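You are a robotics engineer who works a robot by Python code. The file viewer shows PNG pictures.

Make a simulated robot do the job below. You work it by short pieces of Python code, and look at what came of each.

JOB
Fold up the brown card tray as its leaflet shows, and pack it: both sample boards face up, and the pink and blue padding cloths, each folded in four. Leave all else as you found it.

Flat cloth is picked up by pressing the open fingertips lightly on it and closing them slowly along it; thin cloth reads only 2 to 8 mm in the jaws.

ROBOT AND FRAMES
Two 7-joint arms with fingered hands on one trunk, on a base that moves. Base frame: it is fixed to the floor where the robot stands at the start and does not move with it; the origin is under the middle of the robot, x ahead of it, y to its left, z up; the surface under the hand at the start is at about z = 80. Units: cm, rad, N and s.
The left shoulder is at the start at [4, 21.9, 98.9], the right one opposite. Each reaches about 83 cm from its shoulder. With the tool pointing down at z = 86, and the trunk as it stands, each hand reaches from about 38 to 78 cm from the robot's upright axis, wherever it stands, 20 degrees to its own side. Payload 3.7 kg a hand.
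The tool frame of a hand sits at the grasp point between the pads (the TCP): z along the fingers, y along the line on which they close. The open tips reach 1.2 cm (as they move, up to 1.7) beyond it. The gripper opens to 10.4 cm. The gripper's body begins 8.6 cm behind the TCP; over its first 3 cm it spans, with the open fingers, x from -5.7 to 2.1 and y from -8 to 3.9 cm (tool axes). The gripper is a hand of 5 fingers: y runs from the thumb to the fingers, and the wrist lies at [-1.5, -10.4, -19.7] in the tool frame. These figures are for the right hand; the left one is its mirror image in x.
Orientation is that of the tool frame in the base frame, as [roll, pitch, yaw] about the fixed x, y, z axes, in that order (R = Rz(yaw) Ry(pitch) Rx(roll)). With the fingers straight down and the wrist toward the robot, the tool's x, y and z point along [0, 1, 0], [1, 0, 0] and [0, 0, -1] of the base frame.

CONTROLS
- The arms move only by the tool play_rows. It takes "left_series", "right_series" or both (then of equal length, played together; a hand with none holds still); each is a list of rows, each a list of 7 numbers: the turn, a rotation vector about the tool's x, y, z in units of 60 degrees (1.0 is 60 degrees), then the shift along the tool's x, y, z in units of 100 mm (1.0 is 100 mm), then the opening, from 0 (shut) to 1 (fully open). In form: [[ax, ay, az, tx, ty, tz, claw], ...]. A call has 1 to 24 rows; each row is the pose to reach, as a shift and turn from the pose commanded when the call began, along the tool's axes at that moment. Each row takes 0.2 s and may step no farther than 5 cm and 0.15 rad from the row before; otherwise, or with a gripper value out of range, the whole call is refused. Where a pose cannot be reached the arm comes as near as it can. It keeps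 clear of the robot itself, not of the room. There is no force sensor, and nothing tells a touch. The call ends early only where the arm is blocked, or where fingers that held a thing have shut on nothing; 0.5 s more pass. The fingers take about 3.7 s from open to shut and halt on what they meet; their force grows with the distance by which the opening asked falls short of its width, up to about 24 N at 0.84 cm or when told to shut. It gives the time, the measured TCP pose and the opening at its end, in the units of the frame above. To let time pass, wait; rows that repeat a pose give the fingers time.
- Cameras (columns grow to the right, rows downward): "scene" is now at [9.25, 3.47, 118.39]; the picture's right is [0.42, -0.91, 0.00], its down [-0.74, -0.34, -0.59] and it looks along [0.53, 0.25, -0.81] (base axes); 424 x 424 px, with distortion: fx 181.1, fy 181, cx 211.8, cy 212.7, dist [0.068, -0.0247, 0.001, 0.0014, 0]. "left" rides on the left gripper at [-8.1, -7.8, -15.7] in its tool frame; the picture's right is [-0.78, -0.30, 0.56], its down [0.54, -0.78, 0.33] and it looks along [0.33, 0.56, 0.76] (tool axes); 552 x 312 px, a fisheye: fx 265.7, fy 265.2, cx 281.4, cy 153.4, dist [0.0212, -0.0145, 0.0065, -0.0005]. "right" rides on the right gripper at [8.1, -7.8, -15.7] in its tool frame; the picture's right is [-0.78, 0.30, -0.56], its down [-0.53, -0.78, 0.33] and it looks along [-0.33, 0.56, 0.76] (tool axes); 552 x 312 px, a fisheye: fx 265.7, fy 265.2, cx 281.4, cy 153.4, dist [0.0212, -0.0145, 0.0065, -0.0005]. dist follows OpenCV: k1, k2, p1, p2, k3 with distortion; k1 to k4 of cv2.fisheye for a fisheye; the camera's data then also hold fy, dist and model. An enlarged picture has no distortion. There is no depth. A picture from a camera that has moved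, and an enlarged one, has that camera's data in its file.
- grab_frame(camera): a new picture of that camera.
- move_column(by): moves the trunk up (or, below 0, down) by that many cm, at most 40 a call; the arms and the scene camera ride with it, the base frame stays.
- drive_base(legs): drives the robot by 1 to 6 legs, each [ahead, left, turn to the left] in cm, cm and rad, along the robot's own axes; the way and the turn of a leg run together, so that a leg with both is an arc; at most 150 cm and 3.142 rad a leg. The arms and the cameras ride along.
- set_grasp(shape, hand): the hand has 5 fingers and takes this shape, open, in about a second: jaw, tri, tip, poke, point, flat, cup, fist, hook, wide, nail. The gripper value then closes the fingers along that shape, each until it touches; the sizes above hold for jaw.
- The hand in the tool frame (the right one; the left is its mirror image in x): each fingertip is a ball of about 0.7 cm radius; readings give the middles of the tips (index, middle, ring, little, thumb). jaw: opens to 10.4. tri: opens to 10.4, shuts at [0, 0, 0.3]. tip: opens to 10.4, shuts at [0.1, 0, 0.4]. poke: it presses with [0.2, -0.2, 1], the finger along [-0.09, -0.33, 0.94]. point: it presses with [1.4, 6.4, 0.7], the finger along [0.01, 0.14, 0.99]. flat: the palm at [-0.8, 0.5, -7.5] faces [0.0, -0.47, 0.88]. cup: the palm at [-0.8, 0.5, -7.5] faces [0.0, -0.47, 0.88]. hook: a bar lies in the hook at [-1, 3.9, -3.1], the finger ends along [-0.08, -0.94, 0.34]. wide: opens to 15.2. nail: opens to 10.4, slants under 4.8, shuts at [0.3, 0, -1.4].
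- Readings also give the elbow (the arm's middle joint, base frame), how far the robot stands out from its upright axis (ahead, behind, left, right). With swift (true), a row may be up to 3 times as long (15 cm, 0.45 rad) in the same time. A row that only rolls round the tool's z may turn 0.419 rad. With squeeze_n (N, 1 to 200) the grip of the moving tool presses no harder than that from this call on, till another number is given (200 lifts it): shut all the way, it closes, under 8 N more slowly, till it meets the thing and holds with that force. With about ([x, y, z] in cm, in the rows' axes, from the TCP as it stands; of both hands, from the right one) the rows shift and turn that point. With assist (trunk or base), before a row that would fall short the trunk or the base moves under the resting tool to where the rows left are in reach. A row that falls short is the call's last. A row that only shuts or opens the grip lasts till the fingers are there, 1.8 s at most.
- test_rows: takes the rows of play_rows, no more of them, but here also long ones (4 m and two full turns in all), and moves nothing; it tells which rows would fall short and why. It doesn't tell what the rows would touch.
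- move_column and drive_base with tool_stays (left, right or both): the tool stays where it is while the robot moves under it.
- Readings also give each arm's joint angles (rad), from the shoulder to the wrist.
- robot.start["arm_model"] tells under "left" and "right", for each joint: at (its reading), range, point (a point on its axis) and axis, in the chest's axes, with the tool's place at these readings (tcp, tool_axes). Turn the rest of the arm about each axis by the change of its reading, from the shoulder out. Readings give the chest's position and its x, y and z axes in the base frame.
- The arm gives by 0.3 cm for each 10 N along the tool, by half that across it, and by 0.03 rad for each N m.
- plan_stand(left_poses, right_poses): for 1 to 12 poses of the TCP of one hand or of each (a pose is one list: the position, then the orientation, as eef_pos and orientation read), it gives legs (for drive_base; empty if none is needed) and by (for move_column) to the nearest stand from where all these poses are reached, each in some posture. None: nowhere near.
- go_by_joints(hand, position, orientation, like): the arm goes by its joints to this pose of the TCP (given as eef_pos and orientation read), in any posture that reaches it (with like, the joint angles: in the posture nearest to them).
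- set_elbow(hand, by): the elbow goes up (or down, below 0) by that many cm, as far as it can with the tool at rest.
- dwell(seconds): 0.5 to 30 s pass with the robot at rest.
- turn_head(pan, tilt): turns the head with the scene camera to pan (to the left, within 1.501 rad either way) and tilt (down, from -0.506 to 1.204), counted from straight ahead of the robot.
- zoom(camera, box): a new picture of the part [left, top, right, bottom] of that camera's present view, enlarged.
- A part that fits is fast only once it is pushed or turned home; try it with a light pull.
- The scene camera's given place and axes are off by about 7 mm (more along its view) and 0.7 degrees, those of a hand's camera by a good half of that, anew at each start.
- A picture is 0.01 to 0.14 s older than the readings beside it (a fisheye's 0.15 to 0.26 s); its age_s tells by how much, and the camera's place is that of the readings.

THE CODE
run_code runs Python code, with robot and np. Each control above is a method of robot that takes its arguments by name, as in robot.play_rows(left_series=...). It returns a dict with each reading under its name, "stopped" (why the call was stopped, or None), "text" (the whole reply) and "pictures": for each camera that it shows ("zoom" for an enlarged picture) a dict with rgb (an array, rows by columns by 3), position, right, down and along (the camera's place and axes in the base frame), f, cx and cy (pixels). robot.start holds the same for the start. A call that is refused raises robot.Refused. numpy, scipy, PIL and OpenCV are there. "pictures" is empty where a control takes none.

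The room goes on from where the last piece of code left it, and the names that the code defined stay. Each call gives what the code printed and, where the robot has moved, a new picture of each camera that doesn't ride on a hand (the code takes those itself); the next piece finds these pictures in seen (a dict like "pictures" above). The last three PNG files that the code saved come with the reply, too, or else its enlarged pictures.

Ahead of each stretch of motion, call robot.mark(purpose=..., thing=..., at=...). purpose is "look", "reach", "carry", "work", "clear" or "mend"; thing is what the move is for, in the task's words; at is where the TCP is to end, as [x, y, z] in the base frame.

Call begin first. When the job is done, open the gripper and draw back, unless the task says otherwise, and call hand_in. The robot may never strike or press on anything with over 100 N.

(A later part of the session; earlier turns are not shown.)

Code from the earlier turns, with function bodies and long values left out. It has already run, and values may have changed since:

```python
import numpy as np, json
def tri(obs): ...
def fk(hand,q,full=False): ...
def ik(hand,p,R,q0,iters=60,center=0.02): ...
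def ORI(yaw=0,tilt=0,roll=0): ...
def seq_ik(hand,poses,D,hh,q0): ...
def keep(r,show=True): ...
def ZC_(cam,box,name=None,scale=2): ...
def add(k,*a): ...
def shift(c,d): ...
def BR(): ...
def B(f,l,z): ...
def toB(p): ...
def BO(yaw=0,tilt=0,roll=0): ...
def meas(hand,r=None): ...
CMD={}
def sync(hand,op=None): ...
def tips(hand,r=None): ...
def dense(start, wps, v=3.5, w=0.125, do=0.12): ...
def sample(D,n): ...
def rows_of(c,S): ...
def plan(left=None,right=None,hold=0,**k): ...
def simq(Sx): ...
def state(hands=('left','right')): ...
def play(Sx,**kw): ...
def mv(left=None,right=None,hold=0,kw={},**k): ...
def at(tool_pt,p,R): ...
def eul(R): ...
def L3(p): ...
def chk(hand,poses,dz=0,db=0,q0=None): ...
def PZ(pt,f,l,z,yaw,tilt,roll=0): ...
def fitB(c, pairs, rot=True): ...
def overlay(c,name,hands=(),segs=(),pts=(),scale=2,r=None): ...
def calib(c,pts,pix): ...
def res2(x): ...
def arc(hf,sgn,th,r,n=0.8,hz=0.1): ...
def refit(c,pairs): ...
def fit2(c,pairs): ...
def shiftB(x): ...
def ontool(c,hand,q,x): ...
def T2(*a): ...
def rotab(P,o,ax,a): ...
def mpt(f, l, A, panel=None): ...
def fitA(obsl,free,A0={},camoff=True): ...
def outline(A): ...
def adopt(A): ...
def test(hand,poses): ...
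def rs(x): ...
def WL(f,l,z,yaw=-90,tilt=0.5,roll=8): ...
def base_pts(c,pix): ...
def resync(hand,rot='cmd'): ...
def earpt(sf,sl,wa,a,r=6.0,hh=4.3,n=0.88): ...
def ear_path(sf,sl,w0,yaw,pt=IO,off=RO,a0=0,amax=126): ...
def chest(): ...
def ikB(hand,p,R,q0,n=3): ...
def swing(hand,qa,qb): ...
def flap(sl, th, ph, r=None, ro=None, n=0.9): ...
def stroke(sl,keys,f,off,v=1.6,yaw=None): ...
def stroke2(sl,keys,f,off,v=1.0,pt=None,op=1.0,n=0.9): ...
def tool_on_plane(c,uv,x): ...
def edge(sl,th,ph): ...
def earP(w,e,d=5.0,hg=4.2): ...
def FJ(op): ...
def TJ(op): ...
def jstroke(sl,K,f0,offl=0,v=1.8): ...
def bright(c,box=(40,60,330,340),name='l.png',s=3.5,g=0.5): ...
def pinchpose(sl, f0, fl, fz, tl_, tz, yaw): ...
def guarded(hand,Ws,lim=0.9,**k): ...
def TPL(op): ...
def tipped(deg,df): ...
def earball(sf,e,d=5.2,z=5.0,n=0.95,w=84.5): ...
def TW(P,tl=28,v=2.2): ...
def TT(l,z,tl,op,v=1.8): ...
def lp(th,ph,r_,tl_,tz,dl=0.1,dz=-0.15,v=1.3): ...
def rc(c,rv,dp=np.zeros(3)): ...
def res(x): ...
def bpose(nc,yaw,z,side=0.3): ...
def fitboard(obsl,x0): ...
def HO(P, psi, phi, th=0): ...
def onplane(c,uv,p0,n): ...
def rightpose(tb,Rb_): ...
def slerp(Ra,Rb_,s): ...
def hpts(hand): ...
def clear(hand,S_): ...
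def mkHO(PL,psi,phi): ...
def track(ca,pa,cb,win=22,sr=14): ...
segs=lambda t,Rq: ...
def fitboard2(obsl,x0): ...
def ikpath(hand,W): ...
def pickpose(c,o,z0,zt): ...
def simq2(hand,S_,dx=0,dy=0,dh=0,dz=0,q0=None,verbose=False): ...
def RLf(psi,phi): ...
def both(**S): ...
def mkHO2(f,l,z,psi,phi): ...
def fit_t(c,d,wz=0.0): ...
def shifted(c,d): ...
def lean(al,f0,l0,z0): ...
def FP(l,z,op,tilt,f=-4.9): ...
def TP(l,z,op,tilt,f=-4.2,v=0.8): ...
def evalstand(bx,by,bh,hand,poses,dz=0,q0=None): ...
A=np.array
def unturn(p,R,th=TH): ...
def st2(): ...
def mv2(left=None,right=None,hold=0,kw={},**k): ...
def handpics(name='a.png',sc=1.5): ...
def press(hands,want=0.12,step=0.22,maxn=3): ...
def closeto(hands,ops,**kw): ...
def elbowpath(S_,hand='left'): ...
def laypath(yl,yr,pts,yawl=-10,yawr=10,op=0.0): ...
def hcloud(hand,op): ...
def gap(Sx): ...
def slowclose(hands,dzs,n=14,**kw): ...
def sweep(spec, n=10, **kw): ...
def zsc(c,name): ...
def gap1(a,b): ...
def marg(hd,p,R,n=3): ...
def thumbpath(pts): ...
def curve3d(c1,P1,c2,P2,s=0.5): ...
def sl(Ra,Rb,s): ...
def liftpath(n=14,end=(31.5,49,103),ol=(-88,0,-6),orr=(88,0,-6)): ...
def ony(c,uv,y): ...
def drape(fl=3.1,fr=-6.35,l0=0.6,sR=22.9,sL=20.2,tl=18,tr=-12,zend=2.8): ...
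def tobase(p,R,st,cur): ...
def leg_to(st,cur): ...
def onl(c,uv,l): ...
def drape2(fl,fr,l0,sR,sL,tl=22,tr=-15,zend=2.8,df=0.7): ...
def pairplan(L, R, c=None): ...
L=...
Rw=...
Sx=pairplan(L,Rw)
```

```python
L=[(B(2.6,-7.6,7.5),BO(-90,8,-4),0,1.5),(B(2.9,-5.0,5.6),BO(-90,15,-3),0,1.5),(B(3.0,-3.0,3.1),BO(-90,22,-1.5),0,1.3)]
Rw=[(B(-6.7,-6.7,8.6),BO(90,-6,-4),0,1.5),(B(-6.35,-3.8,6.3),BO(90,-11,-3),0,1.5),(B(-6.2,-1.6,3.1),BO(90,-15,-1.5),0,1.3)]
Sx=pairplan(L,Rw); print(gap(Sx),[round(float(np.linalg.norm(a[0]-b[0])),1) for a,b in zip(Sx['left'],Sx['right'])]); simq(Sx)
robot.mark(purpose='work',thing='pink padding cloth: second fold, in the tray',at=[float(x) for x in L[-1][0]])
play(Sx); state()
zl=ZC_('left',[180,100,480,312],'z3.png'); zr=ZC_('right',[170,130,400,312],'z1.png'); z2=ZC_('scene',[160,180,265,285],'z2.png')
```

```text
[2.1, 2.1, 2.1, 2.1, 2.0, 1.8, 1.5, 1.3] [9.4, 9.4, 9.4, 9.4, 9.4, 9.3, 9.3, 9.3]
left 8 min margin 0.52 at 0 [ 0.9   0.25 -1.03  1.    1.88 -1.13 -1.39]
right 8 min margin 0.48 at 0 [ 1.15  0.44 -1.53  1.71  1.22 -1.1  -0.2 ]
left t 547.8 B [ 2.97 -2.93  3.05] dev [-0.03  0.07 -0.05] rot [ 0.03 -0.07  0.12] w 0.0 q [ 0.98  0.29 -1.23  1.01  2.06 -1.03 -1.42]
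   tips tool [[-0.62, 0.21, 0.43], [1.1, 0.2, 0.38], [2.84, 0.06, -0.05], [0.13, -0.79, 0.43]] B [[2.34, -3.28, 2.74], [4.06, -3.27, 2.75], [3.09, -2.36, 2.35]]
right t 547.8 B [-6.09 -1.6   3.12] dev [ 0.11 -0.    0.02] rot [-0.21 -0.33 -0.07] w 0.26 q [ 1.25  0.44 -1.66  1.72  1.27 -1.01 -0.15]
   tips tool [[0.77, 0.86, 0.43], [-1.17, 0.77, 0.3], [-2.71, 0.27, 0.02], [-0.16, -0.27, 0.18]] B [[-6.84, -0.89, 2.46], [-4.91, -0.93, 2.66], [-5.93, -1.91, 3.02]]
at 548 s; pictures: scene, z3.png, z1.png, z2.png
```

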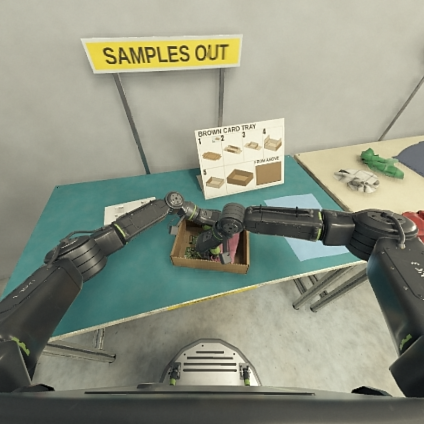

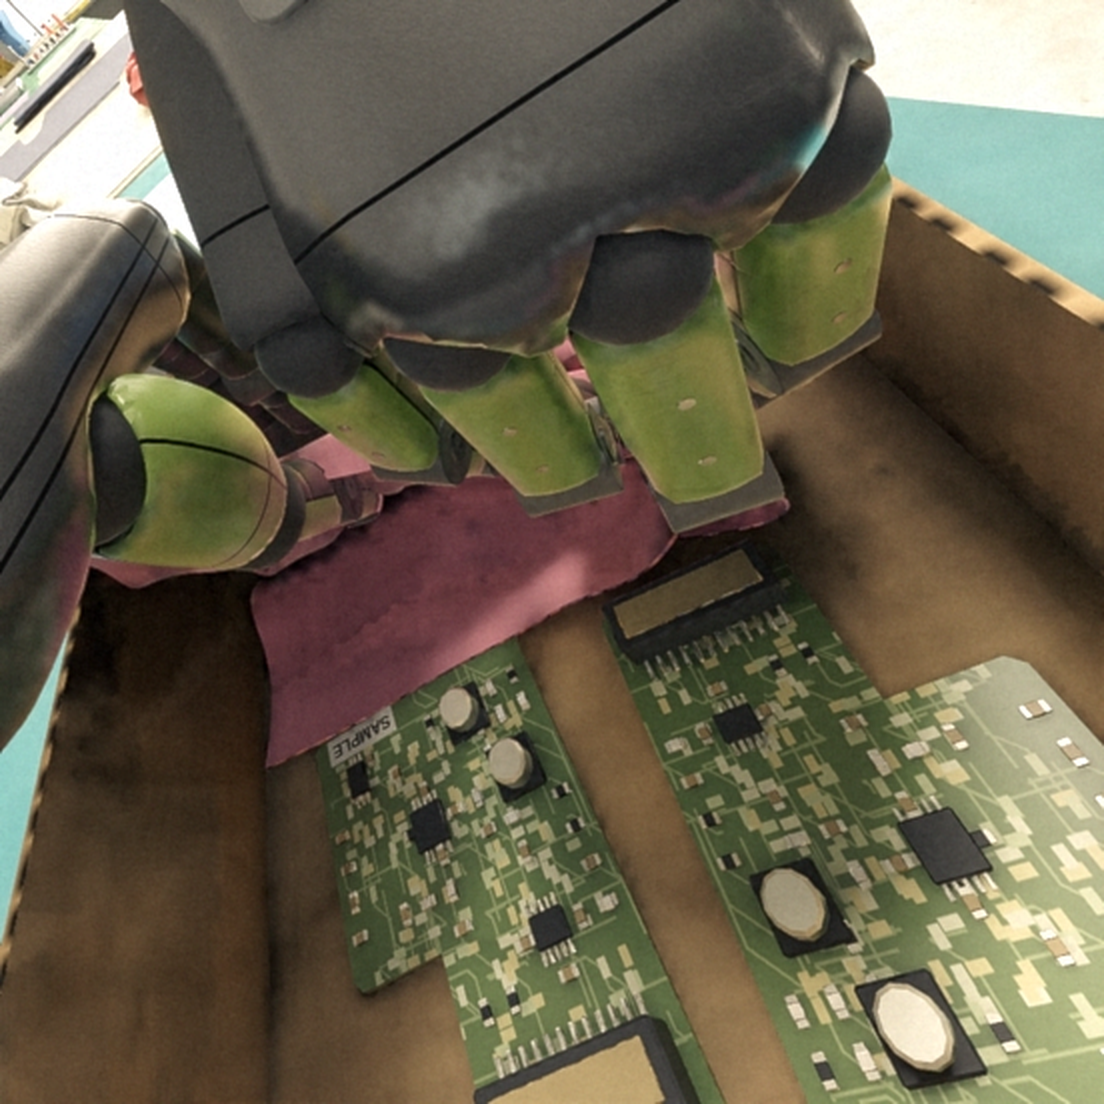

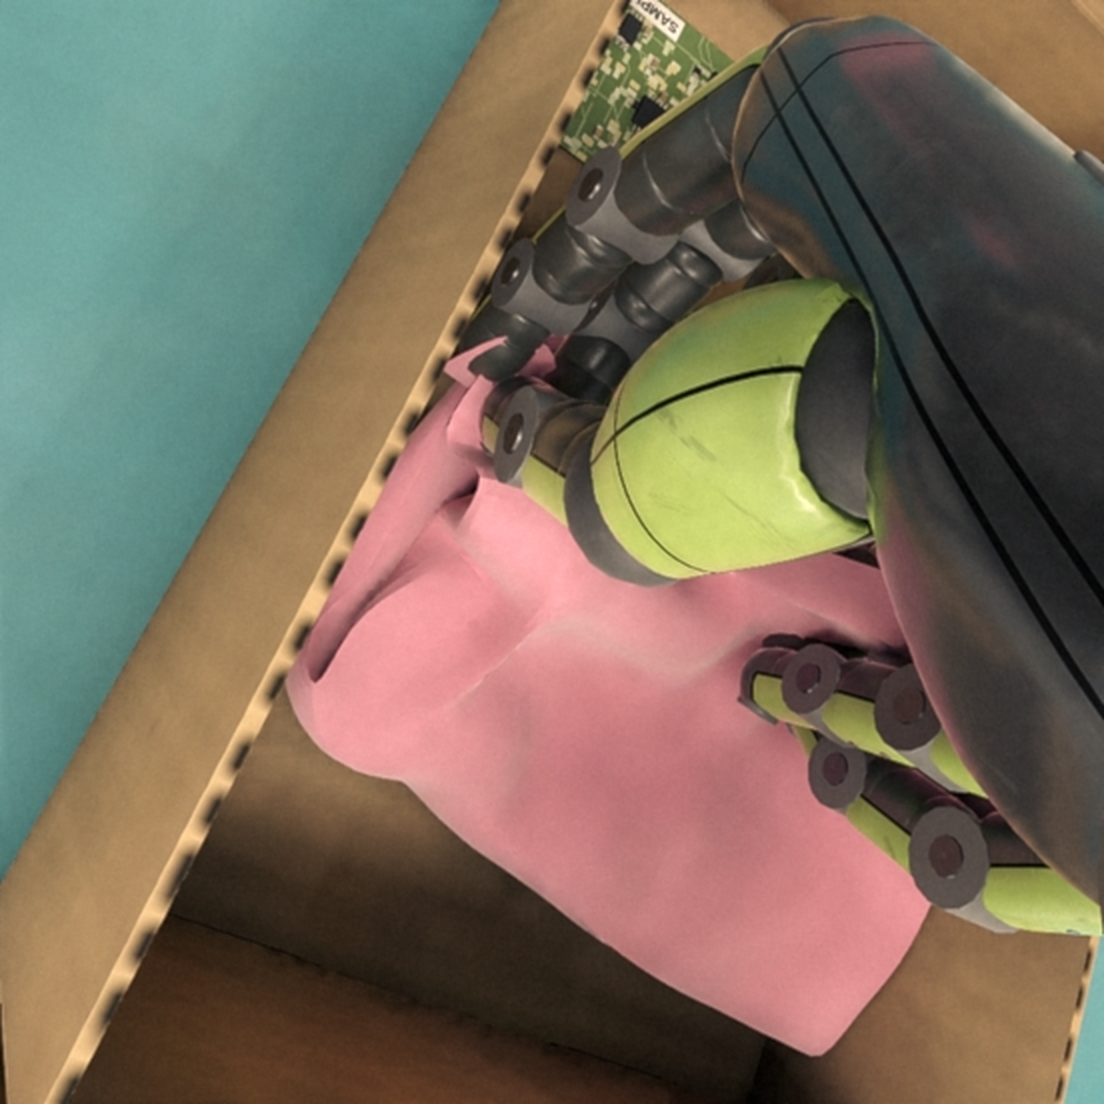

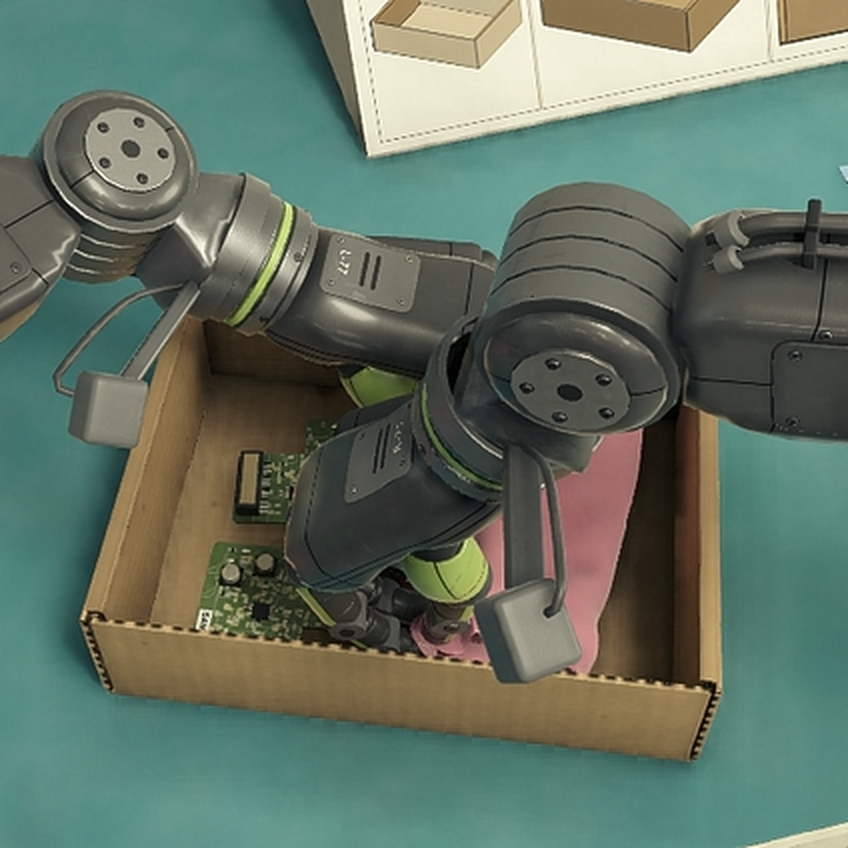

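```python
Rl2=BO(-90,14,-1.5); Rr2=BO(90,-12,-1.5)
L=[(at(TJ(0.42),B(3.0,2.4,2.7),Rl2),Rl2,0.42,1.0)]
Rw=[(at(FJ(0.36),B(-6.2,2.8,2.8),Rr2),Rr2,0.36,1.0)]
Sx=pairplan(L,Rw); Sx={k:v+[v[-1]] for k,v in Sx.items()}; print(gap(Sx)); print(toB(L[0][0]),toB(Rw[0][0]))
robot.mark(purpose='clear',thing='pink padding cloth',at=[float(x) for x in L[-1][0]])
play(Sx); state()
zl=ZC_('left',[180,100,480,312],'z3.png'); zr=ZC_('right',[170,130,400,312],'z1.png'); z2=ZC_('scene',[160,180,265,285],'z2.png')
```

```text
[1.3, 1.3, 1.3, 1.3, 1.3, 1.3, 1.3, 1.3, 1.3]
[ 3.01 -0.43  3.66] [-6.21  0.36  3.71]
left t 549.8 B [ 3.09 -0.47  3.69] dev [ 0.09 -0.03  0.03] rot [-0.3  -0.02 -0.24] w 4.32 q [ 1.07  0.34 -1.32  1.08  2.   -1.03 -1.3 ]
   tips tool [[-0.62, 2.91, 0.36], [1.16, 2.93, 0.43], [2.82, 2.92, 0.11], [0.02, -2.9, 0.33]] B [[2.45, -3.37, 4.08], [4.23, -3.42, 3.97], [3.12, 2.26, 2.65]]
right t 549.8 B [-6.15  0.3   3.63] dev [ 0.06 -0.07 -0.08] rot [-0.12  0.09 -0.16] w 3.62 q [ 1.24  0.42 -1.64  1.71  1.28 -0.98 -0.16]
   tips tool [[0.64, 2.5, 0.35], [-1.15, 2.56, 0.45], [-2.67, 2.58, -0.02], [0.07, -2.55, 0.27]] B [[-6.77, 2.67, 2.75], [-4.98, 2.71, 2.68], [-6.22, -2.25, 3.9]]
at 550 s; pictures: scene, z3.png, z1.png, z2.png
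```

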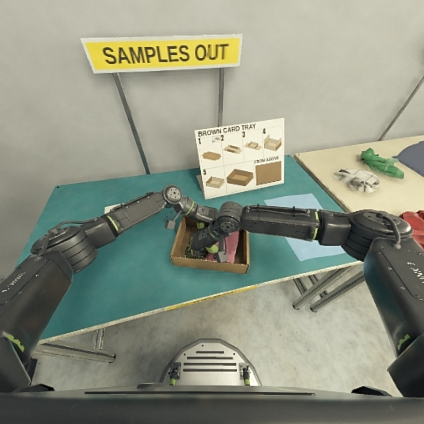

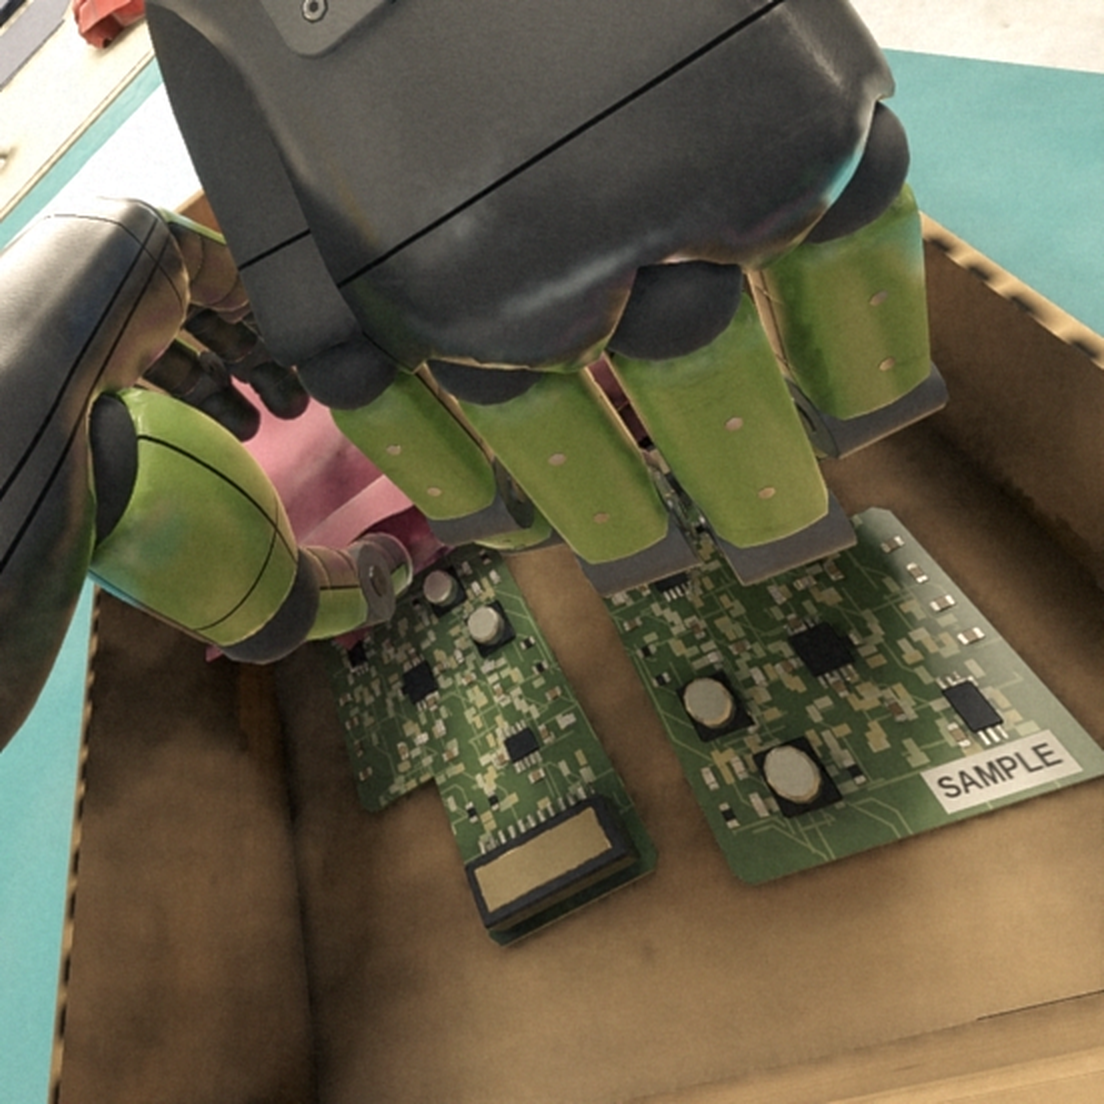

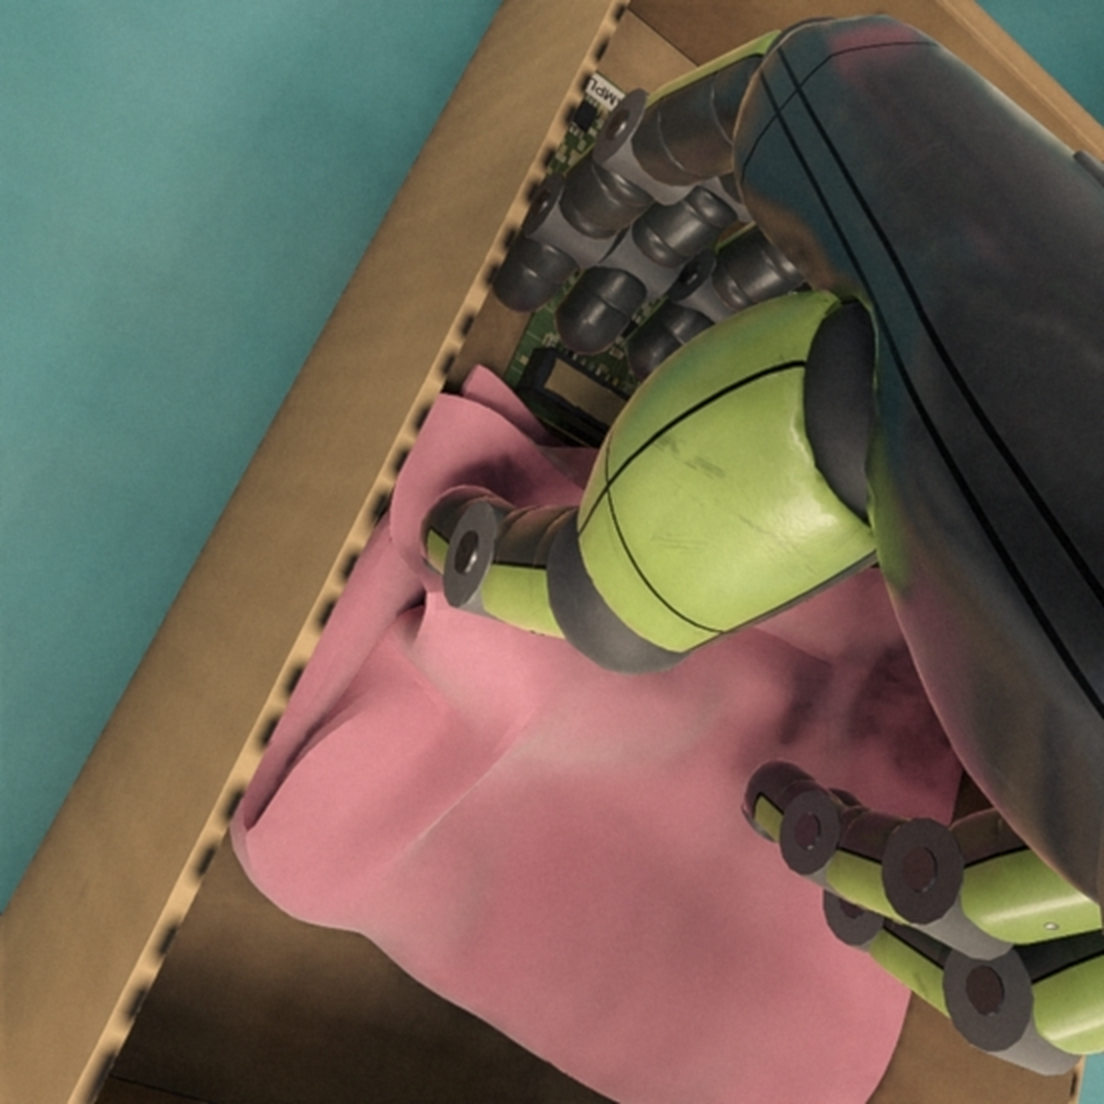

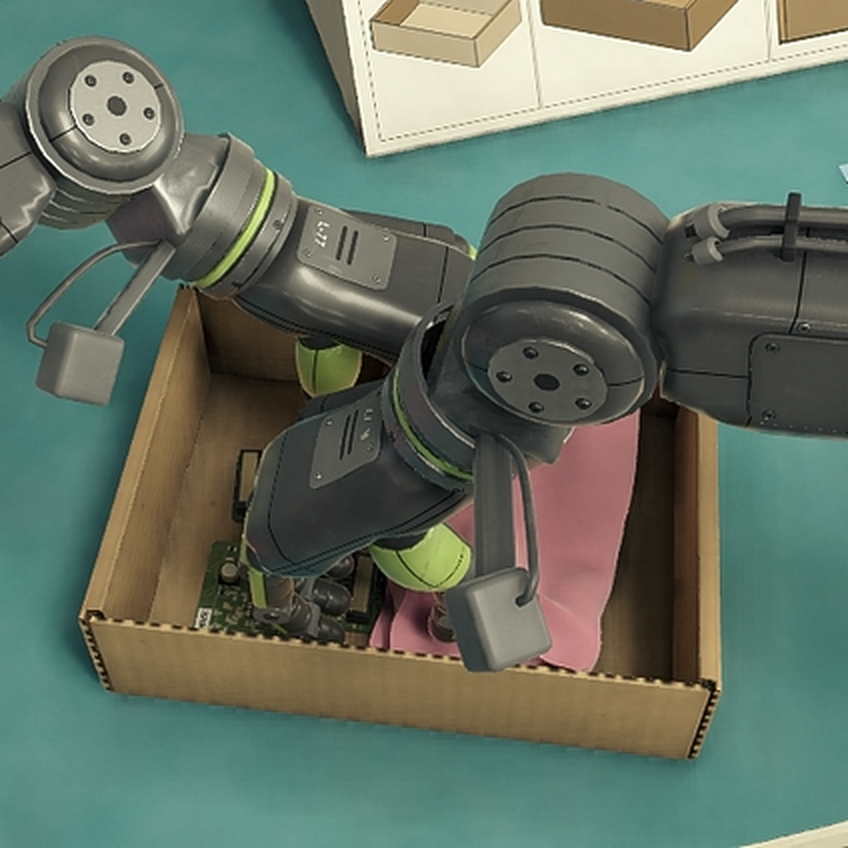

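```python
L=[(B(3.0,1.0,6.5),BO(-90,10,-2),0.45,1.6),(B(3.0,3.0,13),BO(-88,4,-3),0.55,3.0),(B(2.0,11,16),BO(-70,0,0),0.7,3.5)]
Rw=[(B(-6.2,1.2,6.5),BO(90,-9,-2),0.4,1.6),(B(-6.4,0.0,13),BO(88,-4,-3),0.5,3.0),(B(-5.5,-10,16),BO(70,0,0),0.7,3.5)]
Sx=pairplan(L,Rw); print(gap(Sx)); simq(Sx)
tx=robot.test_rows(left_series=rows_of(CMD['left'],Sx['left']),right_series=rows_of(CMD['right'],Sx['right']))['text']; print(tx[:40])
if tx.startswith('every') and min(gap(Sx))>0.9:
    robot.mark(purpose='clear',thing='pink padding cloth',at=[float(x) for x in L[-1][0]])
    play(Sx); state()
    a,b=handpics('a.png',1.6); z2=ZC_('scene',[160,200,260,285],'z2.png')
```

```text
[1.3, 1.3, 1.3, 1.5, 1.8, 0.7, 2.1, 6.5, 10.6]
left 9 min margin 0.73 at 0 [ 1.23  0.69 -1.21  1.58  1.64 -1.15 -0.57]
right 9 min margin 0.36 at 8 [ 1.22  0.91 -1.31  2.12  1.33 -1.02  0.08]
every row is in reach
left fingertips at
at 550 s; pictures: scene
```

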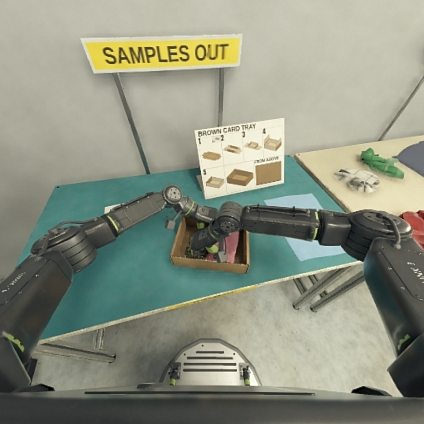

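```python
L=[(B(3.0,1.0,6.5),BO(-90,10,-2),0.45,1.6),(B(3.8,3.0,13),BO(-90,4,-5),0.55,3.0),(B(3.0,11,16),BO(-72,0,0),0.7,3.5)]
Rw=[(B(-6.2,1.2,6.5),BO(90,-9,-2),0.4,1.6),(B(-6.8,0.0,13),BO(90,-4,-5),0.5,3.0),(B(-6.0,-10,16),BO(72,0,0),0.7,3.5)]
Sx=pairplan(L,Rw); print(gap(Sx))
if min(gap(Sx))>0.9:
    robot.mark(purpose='clear',thing='pink padding cloth',at=[float(x) for x in L[-1][0]])
    play(Sx); state()
    a,b=handpics('a.png',1.6); z2=ZC_('scene',[160,200,260,285],'z2.png')
```

```text
[1.3, 1.3, 2.0, 2.8, 3.7, 1.9, 2.9, 6.6, 11.0]
left t 552.1 B [ 3.   10.9  16.02] dev [-0.   -0.1   0.02] rot [ 0.08 -0.33  0.07] w 7.22 q [ 1.37  0.69 -1.41  1.52  1.78 -1.05 -0.65]
   tips tool [[-0.66, 4.42, 0.38], [1.07, 4.36, 0.45], [2.76, 4.27, 0.06], [0.08, -4.49, 0.33]] B [[3.74, 6.49, 15.64], [5.37, 7.09, 15.58], [1.68, 15.19, 15.69]]
right t 552.1 B [ -6.06 -10.1   15.93] dev [-0.06 -0.1  -0.07] rot [-0.06 -0.28  0.16] w 7.19 q [ 1.32  0.94 -1.44  2.13  1.37 -0.95  0.06]
   tips tool [[0.64, 4.27, 0.49], [-1.08, 4.36, 0.44], [-2.84, 4.39, 0.02], [0.03, -4.43, 0.37]] B [[-5.36, -5.84, 15.44], [-3.69, -6.28, 15.5], [-7.44, -14.31, 15.56]]
at 552 s; pictures: scene, a.png, z2.png
```

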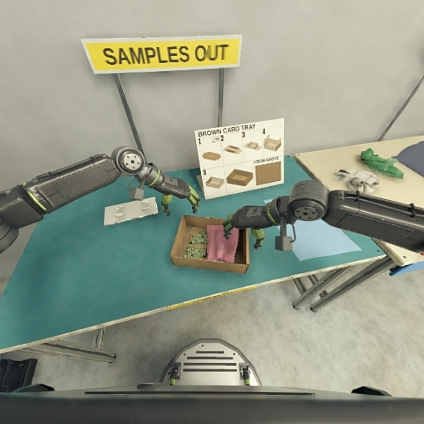

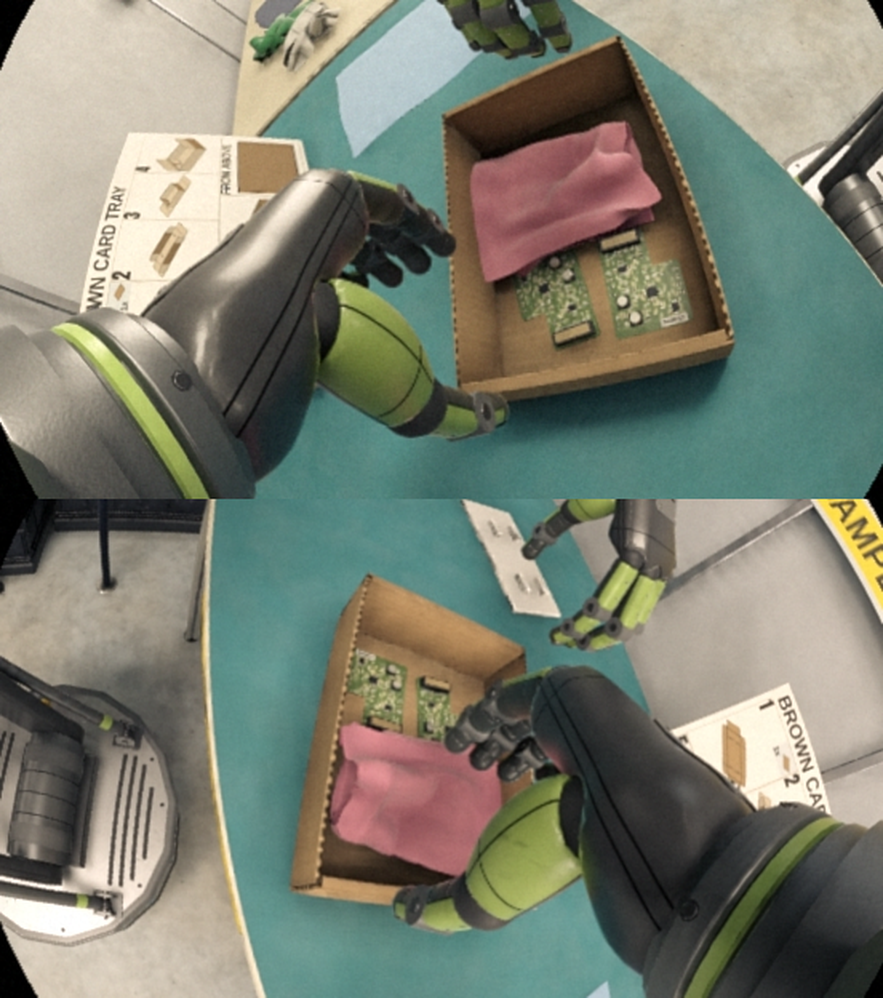

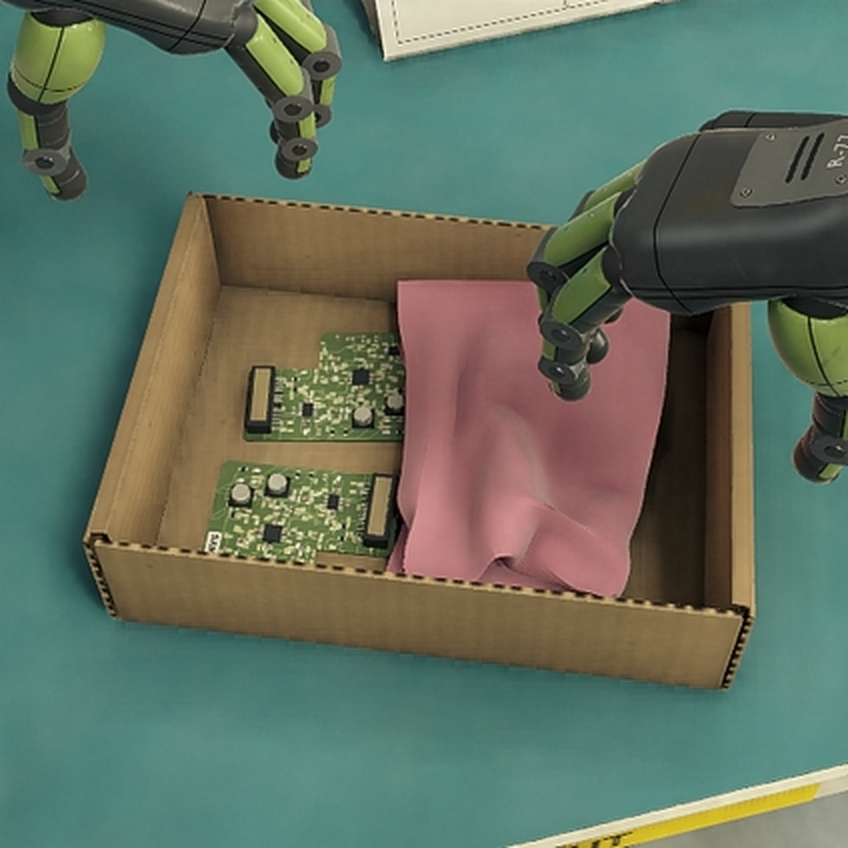

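```python
zl=ZC_('left',[280,60,430,190],'z3.png'); zr=ZC_('right',[190,125,330,245],'z1.png')
import linecache
keys=sorted([k for k in linecache.cache if k.startswith('code')],key=lambda s:int(s[4:])); print(keys[-45:])
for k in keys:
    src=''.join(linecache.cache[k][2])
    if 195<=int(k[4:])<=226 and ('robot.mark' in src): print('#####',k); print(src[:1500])
```

```text
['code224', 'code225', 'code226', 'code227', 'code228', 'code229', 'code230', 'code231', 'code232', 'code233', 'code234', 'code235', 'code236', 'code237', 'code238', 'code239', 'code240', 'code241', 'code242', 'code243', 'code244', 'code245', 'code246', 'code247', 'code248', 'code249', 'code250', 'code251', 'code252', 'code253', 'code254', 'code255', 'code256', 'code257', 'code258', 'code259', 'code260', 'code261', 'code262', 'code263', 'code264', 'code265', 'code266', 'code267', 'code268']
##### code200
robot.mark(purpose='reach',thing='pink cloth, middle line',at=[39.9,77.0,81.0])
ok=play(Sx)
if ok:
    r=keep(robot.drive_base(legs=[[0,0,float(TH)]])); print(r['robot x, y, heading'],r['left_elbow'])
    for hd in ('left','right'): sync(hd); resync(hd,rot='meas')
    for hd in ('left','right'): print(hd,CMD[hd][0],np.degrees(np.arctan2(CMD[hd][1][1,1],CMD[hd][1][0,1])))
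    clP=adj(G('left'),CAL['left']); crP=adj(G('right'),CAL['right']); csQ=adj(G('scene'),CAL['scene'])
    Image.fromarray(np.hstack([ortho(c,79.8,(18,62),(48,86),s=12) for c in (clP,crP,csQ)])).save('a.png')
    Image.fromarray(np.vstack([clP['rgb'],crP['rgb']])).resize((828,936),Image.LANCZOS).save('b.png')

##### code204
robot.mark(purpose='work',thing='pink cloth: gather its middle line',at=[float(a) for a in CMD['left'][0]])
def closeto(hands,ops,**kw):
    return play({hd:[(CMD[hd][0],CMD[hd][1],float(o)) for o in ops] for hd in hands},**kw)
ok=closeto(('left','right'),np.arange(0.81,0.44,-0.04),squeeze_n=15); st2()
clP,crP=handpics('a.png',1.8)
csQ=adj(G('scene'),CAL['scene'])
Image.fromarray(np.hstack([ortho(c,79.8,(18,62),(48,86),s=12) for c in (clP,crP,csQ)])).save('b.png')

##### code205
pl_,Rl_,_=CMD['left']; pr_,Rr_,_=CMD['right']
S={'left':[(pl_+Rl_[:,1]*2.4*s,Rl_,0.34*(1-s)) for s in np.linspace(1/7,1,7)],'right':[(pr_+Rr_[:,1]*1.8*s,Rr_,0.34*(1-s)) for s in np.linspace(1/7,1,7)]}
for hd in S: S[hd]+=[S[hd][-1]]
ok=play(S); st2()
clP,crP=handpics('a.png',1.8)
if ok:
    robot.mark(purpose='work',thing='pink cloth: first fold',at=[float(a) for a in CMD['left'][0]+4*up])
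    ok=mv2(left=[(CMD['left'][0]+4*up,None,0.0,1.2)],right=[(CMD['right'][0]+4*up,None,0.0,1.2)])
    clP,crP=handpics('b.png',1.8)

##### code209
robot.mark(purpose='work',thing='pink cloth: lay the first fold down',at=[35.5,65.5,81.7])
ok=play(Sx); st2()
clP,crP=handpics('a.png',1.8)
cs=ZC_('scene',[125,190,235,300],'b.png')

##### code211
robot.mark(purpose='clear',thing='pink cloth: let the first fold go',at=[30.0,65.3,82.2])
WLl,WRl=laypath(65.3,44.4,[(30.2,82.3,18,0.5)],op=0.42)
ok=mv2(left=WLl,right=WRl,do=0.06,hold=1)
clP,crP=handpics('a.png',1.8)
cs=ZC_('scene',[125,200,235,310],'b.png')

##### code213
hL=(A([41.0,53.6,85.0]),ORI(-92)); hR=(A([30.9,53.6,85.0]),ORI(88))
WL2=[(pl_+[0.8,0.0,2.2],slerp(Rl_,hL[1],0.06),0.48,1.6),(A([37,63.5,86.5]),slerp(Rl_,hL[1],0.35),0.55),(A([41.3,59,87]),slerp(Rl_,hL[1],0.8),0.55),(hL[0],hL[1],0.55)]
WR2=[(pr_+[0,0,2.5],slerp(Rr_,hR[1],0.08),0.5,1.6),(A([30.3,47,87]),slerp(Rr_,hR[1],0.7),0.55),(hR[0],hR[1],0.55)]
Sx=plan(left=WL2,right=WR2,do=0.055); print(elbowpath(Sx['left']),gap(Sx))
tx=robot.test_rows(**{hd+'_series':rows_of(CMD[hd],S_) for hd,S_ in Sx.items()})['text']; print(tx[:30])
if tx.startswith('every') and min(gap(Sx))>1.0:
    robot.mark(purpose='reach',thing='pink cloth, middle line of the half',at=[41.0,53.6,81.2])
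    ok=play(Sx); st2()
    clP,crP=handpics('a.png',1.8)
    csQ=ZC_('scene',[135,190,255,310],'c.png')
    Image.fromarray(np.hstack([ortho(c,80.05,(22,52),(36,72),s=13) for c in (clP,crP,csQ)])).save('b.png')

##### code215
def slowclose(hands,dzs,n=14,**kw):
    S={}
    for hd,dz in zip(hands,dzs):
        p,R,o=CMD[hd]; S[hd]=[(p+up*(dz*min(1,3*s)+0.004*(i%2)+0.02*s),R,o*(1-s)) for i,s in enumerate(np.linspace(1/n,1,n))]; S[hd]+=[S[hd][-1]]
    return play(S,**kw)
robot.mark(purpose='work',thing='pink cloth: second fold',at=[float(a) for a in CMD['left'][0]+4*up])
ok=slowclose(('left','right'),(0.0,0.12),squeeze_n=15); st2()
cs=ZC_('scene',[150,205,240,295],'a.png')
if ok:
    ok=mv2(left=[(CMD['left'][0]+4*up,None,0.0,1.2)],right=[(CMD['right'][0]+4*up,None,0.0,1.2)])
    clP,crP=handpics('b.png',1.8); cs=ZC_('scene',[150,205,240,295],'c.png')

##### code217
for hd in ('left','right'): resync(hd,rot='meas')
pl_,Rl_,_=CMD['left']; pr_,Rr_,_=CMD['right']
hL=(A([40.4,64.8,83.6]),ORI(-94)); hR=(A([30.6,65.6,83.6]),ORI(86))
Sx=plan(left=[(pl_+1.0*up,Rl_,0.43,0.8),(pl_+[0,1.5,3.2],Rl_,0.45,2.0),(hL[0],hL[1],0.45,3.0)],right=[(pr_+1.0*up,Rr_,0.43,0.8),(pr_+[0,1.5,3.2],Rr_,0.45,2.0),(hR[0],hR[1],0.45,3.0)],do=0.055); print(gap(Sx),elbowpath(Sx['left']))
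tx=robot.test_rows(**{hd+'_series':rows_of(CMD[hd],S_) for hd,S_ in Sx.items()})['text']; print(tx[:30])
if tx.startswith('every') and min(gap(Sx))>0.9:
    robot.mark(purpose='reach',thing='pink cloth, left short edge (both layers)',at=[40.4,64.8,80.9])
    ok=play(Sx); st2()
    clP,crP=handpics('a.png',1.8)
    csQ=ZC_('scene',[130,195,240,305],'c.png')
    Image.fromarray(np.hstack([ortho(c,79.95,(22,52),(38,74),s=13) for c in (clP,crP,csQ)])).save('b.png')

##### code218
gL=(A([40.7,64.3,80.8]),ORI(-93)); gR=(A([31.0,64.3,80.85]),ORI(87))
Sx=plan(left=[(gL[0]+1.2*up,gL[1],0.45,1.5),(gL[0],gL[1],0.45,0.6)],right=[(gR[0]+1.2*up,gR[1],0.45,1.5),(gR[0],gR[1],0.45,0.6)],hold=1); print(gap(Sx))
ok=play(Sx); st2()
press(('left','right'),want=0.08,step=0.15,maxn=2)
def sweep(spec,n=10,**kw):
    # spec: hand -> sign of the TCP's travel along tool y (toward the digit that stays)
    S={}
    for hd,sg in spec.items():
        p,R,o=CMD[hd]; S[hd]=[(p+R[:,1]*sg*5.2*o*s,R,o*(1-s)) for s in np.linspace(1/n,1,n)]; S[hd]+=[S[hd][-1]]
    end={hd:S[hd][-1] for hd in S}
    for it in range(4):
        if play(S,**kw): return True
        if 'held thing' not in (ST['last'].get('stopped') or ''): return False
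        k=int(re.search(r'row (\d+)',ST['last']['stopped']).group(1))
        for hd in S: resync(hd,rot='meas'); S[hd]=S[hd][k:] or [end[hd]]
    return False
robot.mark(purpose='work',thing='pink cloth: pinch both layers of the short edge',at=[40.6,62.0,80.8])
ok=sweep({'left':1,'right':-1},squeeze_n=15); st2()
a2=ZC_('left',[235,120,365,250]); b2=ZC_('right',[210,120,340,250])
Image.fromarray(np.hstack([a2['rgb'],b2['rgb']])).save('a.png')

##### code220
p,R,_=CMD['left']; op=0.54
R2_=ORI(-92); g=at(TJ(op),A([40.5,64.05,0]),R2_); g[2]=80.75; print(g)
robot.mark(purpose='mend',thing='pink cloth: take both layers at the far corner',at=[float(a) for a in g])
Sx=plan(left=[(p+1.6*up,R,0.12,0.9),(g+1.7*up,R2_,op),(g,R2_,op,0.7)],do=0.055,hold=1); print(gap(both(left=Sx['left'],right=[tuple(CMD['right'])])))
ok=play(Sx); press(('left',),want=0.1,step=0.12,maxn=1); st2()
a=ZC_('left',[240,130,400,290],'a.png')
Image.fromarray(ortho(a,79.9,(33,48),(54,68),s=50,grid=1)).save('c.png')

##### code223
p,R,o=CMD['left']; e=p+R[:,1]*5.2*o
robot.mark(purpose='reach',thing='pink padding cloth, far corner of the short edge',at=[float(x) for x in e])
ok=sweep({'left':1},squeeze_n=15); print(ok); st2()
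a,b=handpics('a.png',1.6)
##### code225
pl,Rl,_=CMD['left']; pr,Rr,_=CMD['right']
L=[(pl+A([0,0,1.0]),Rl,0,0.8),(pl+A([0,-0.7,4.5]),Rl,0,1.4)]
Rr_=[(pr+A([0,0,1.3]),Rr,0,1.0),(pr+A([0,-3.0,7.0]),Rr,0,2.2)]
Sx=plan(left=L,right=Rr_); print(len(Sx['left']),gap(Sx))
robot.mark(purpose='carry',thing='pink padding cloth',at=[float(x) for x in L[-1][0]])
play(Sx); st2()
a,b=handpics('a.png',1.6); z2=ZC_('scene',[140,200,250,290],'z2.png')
at 552 s; pictures: z3.png, z1.png
```

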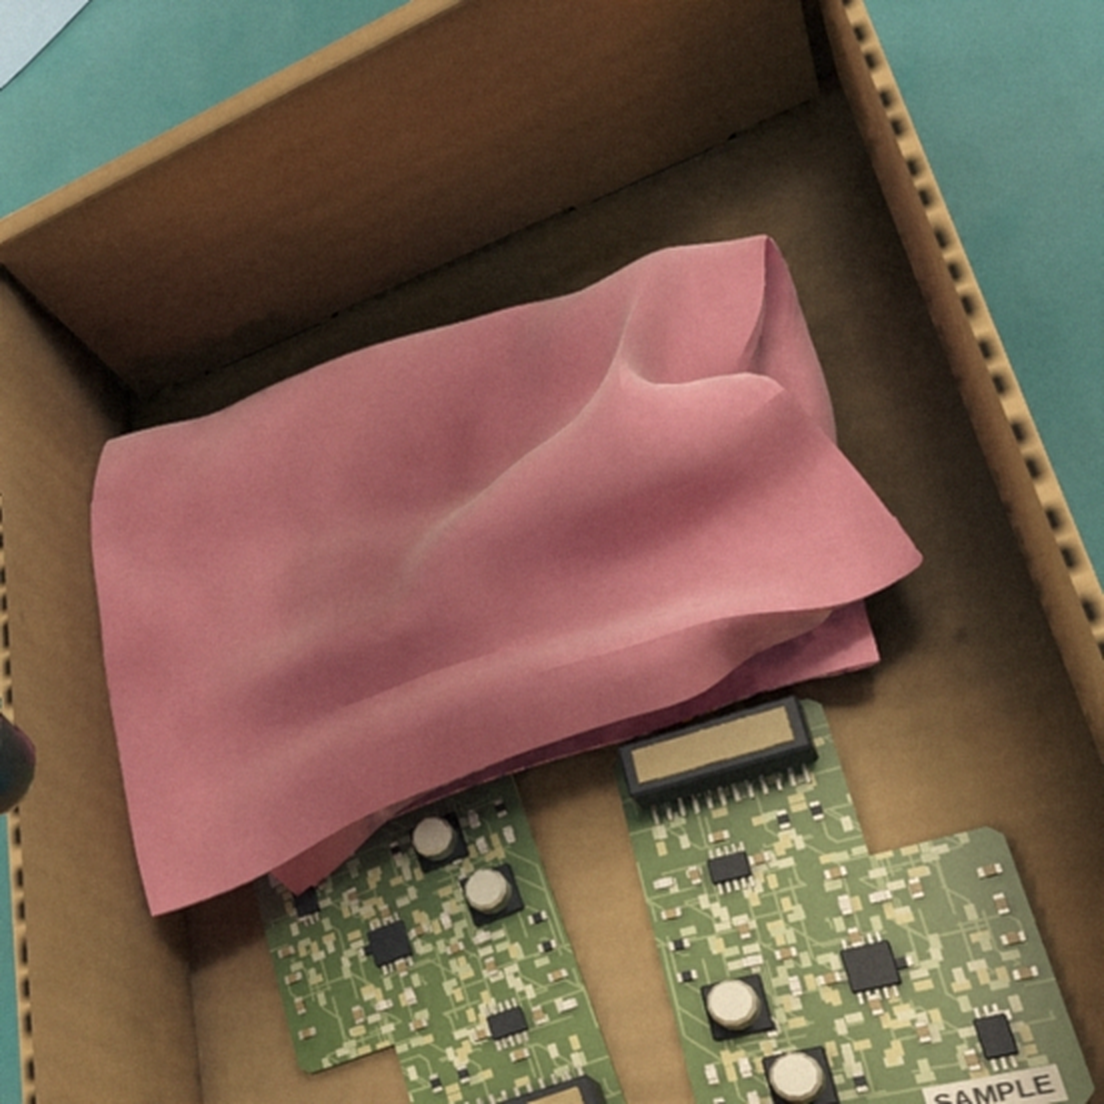

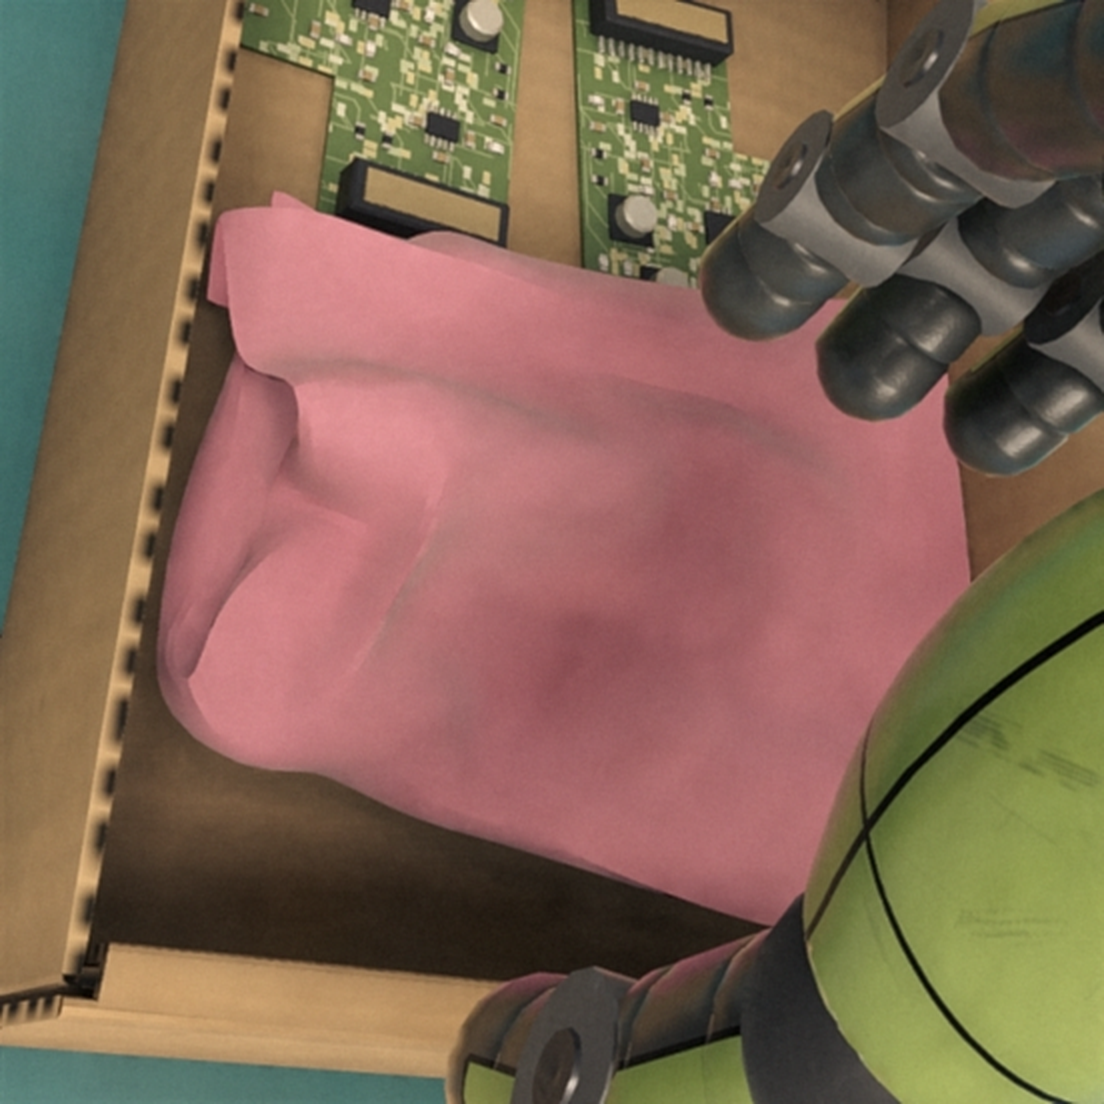

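```python
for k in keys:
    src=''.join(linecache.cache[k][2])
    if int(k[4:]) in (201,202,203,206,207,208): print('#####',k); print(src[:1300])
for nm,u1,u2 in [('near corner',(921,556),(218,213)),('pleat',(775,381),(280,380)),('fold near',(768,237),(190,680))]:
    p,e=tri([(zl,A(u1)*.5),(zr,A(u2)*.5)]); print(nm,toB(p),e)
zs=ZC_('scene',[250,140,424,300],'z2.png')
```

```text
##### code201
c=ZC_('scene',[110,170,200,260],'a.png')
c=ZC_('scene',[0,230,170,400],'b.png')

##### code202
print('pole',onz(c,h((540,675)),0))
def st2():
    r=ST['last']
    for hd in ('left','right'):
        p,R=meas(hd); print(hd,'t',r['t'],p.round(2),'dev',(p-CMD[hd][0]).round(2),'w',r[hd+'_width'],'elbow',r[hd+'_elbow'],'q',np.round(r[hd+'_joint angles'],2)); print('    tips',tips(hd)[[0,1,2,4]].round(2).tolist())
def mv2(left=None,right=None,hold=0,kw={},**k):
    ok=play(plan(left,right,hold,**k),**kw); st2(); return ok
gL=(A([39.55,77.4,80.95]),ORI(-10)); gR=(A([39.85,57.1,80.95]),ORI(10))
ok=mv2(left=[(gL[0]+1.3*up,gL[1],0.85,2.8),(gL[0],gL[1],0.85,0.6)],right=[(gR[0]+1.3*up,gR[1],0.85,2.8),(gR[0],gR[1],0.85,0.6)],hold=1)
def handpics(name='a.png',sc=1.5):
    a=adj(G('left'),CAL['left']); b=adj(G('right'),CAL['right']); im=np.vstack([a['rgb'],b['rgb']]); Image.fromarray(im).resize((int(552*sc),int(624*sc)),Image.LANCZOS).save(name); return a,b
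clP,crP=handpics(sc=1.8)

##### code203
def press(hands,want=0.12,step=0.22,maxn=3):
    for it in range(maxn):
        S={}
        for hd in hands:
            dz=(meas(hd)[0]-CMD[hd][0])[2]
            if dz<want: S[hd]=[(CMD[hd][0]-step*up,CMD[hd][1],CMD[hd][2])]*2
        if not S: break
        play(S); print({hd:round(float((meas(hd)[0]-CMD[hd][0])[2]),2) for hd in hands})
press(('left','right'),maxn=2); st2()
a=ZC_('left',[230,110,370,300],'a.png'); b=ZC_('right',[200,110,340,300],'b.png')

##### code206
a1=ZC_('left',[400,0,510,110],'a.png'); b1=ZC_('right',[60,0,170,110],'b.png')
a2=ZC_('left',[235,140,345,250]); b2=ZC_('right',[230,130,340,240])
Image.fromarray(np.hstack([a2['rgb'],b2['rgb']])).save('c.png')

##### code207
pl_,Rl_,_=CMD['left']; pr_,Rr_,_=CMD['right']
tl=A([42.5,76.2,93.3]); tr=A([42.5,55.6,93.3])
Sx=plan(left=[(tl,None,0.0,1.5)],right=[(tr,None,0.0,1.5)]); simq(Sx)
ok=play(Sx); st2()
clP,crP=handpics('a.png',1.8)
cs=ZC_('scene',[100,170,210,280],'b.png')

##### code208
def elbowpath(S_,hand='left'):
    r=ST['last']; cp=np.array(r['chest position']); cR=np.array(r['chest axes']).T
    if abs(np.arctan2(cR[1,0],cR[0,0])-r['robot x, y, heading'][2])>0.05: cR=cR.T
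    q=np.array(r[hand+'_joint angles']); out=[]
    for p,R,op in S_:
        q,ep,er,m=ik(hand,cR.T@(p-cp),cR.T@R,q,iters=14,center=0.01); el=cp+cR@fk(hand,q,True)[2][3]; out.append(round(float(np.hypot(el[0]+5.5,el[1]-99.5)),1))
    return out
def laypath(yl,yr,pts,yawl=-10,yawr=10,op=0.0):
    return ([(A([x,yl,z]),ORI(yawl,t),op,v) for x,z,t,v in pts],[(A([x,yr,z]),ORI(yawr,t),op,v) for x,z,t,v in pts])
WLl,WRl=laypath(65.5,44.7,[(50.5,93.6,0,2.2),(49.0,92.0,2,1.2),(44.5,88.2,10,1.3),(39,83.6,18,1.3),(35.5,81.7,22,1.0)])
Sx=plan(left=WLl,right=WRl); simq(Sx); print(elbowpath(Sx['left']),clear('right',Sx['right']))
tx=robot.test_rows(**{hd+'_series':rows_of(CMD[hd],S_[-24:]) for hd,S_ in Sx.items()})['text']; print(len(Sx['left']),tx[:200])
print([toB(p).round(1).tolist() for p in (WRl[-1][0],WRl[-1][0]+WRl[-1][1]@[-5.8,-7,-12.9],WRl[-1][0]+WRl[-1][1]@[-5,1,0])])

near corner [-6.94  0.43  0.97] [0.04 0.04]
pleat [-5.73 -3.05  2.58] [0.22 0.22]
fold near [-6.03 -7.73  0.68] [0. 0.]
at 552 s; pictures: z2.png
```

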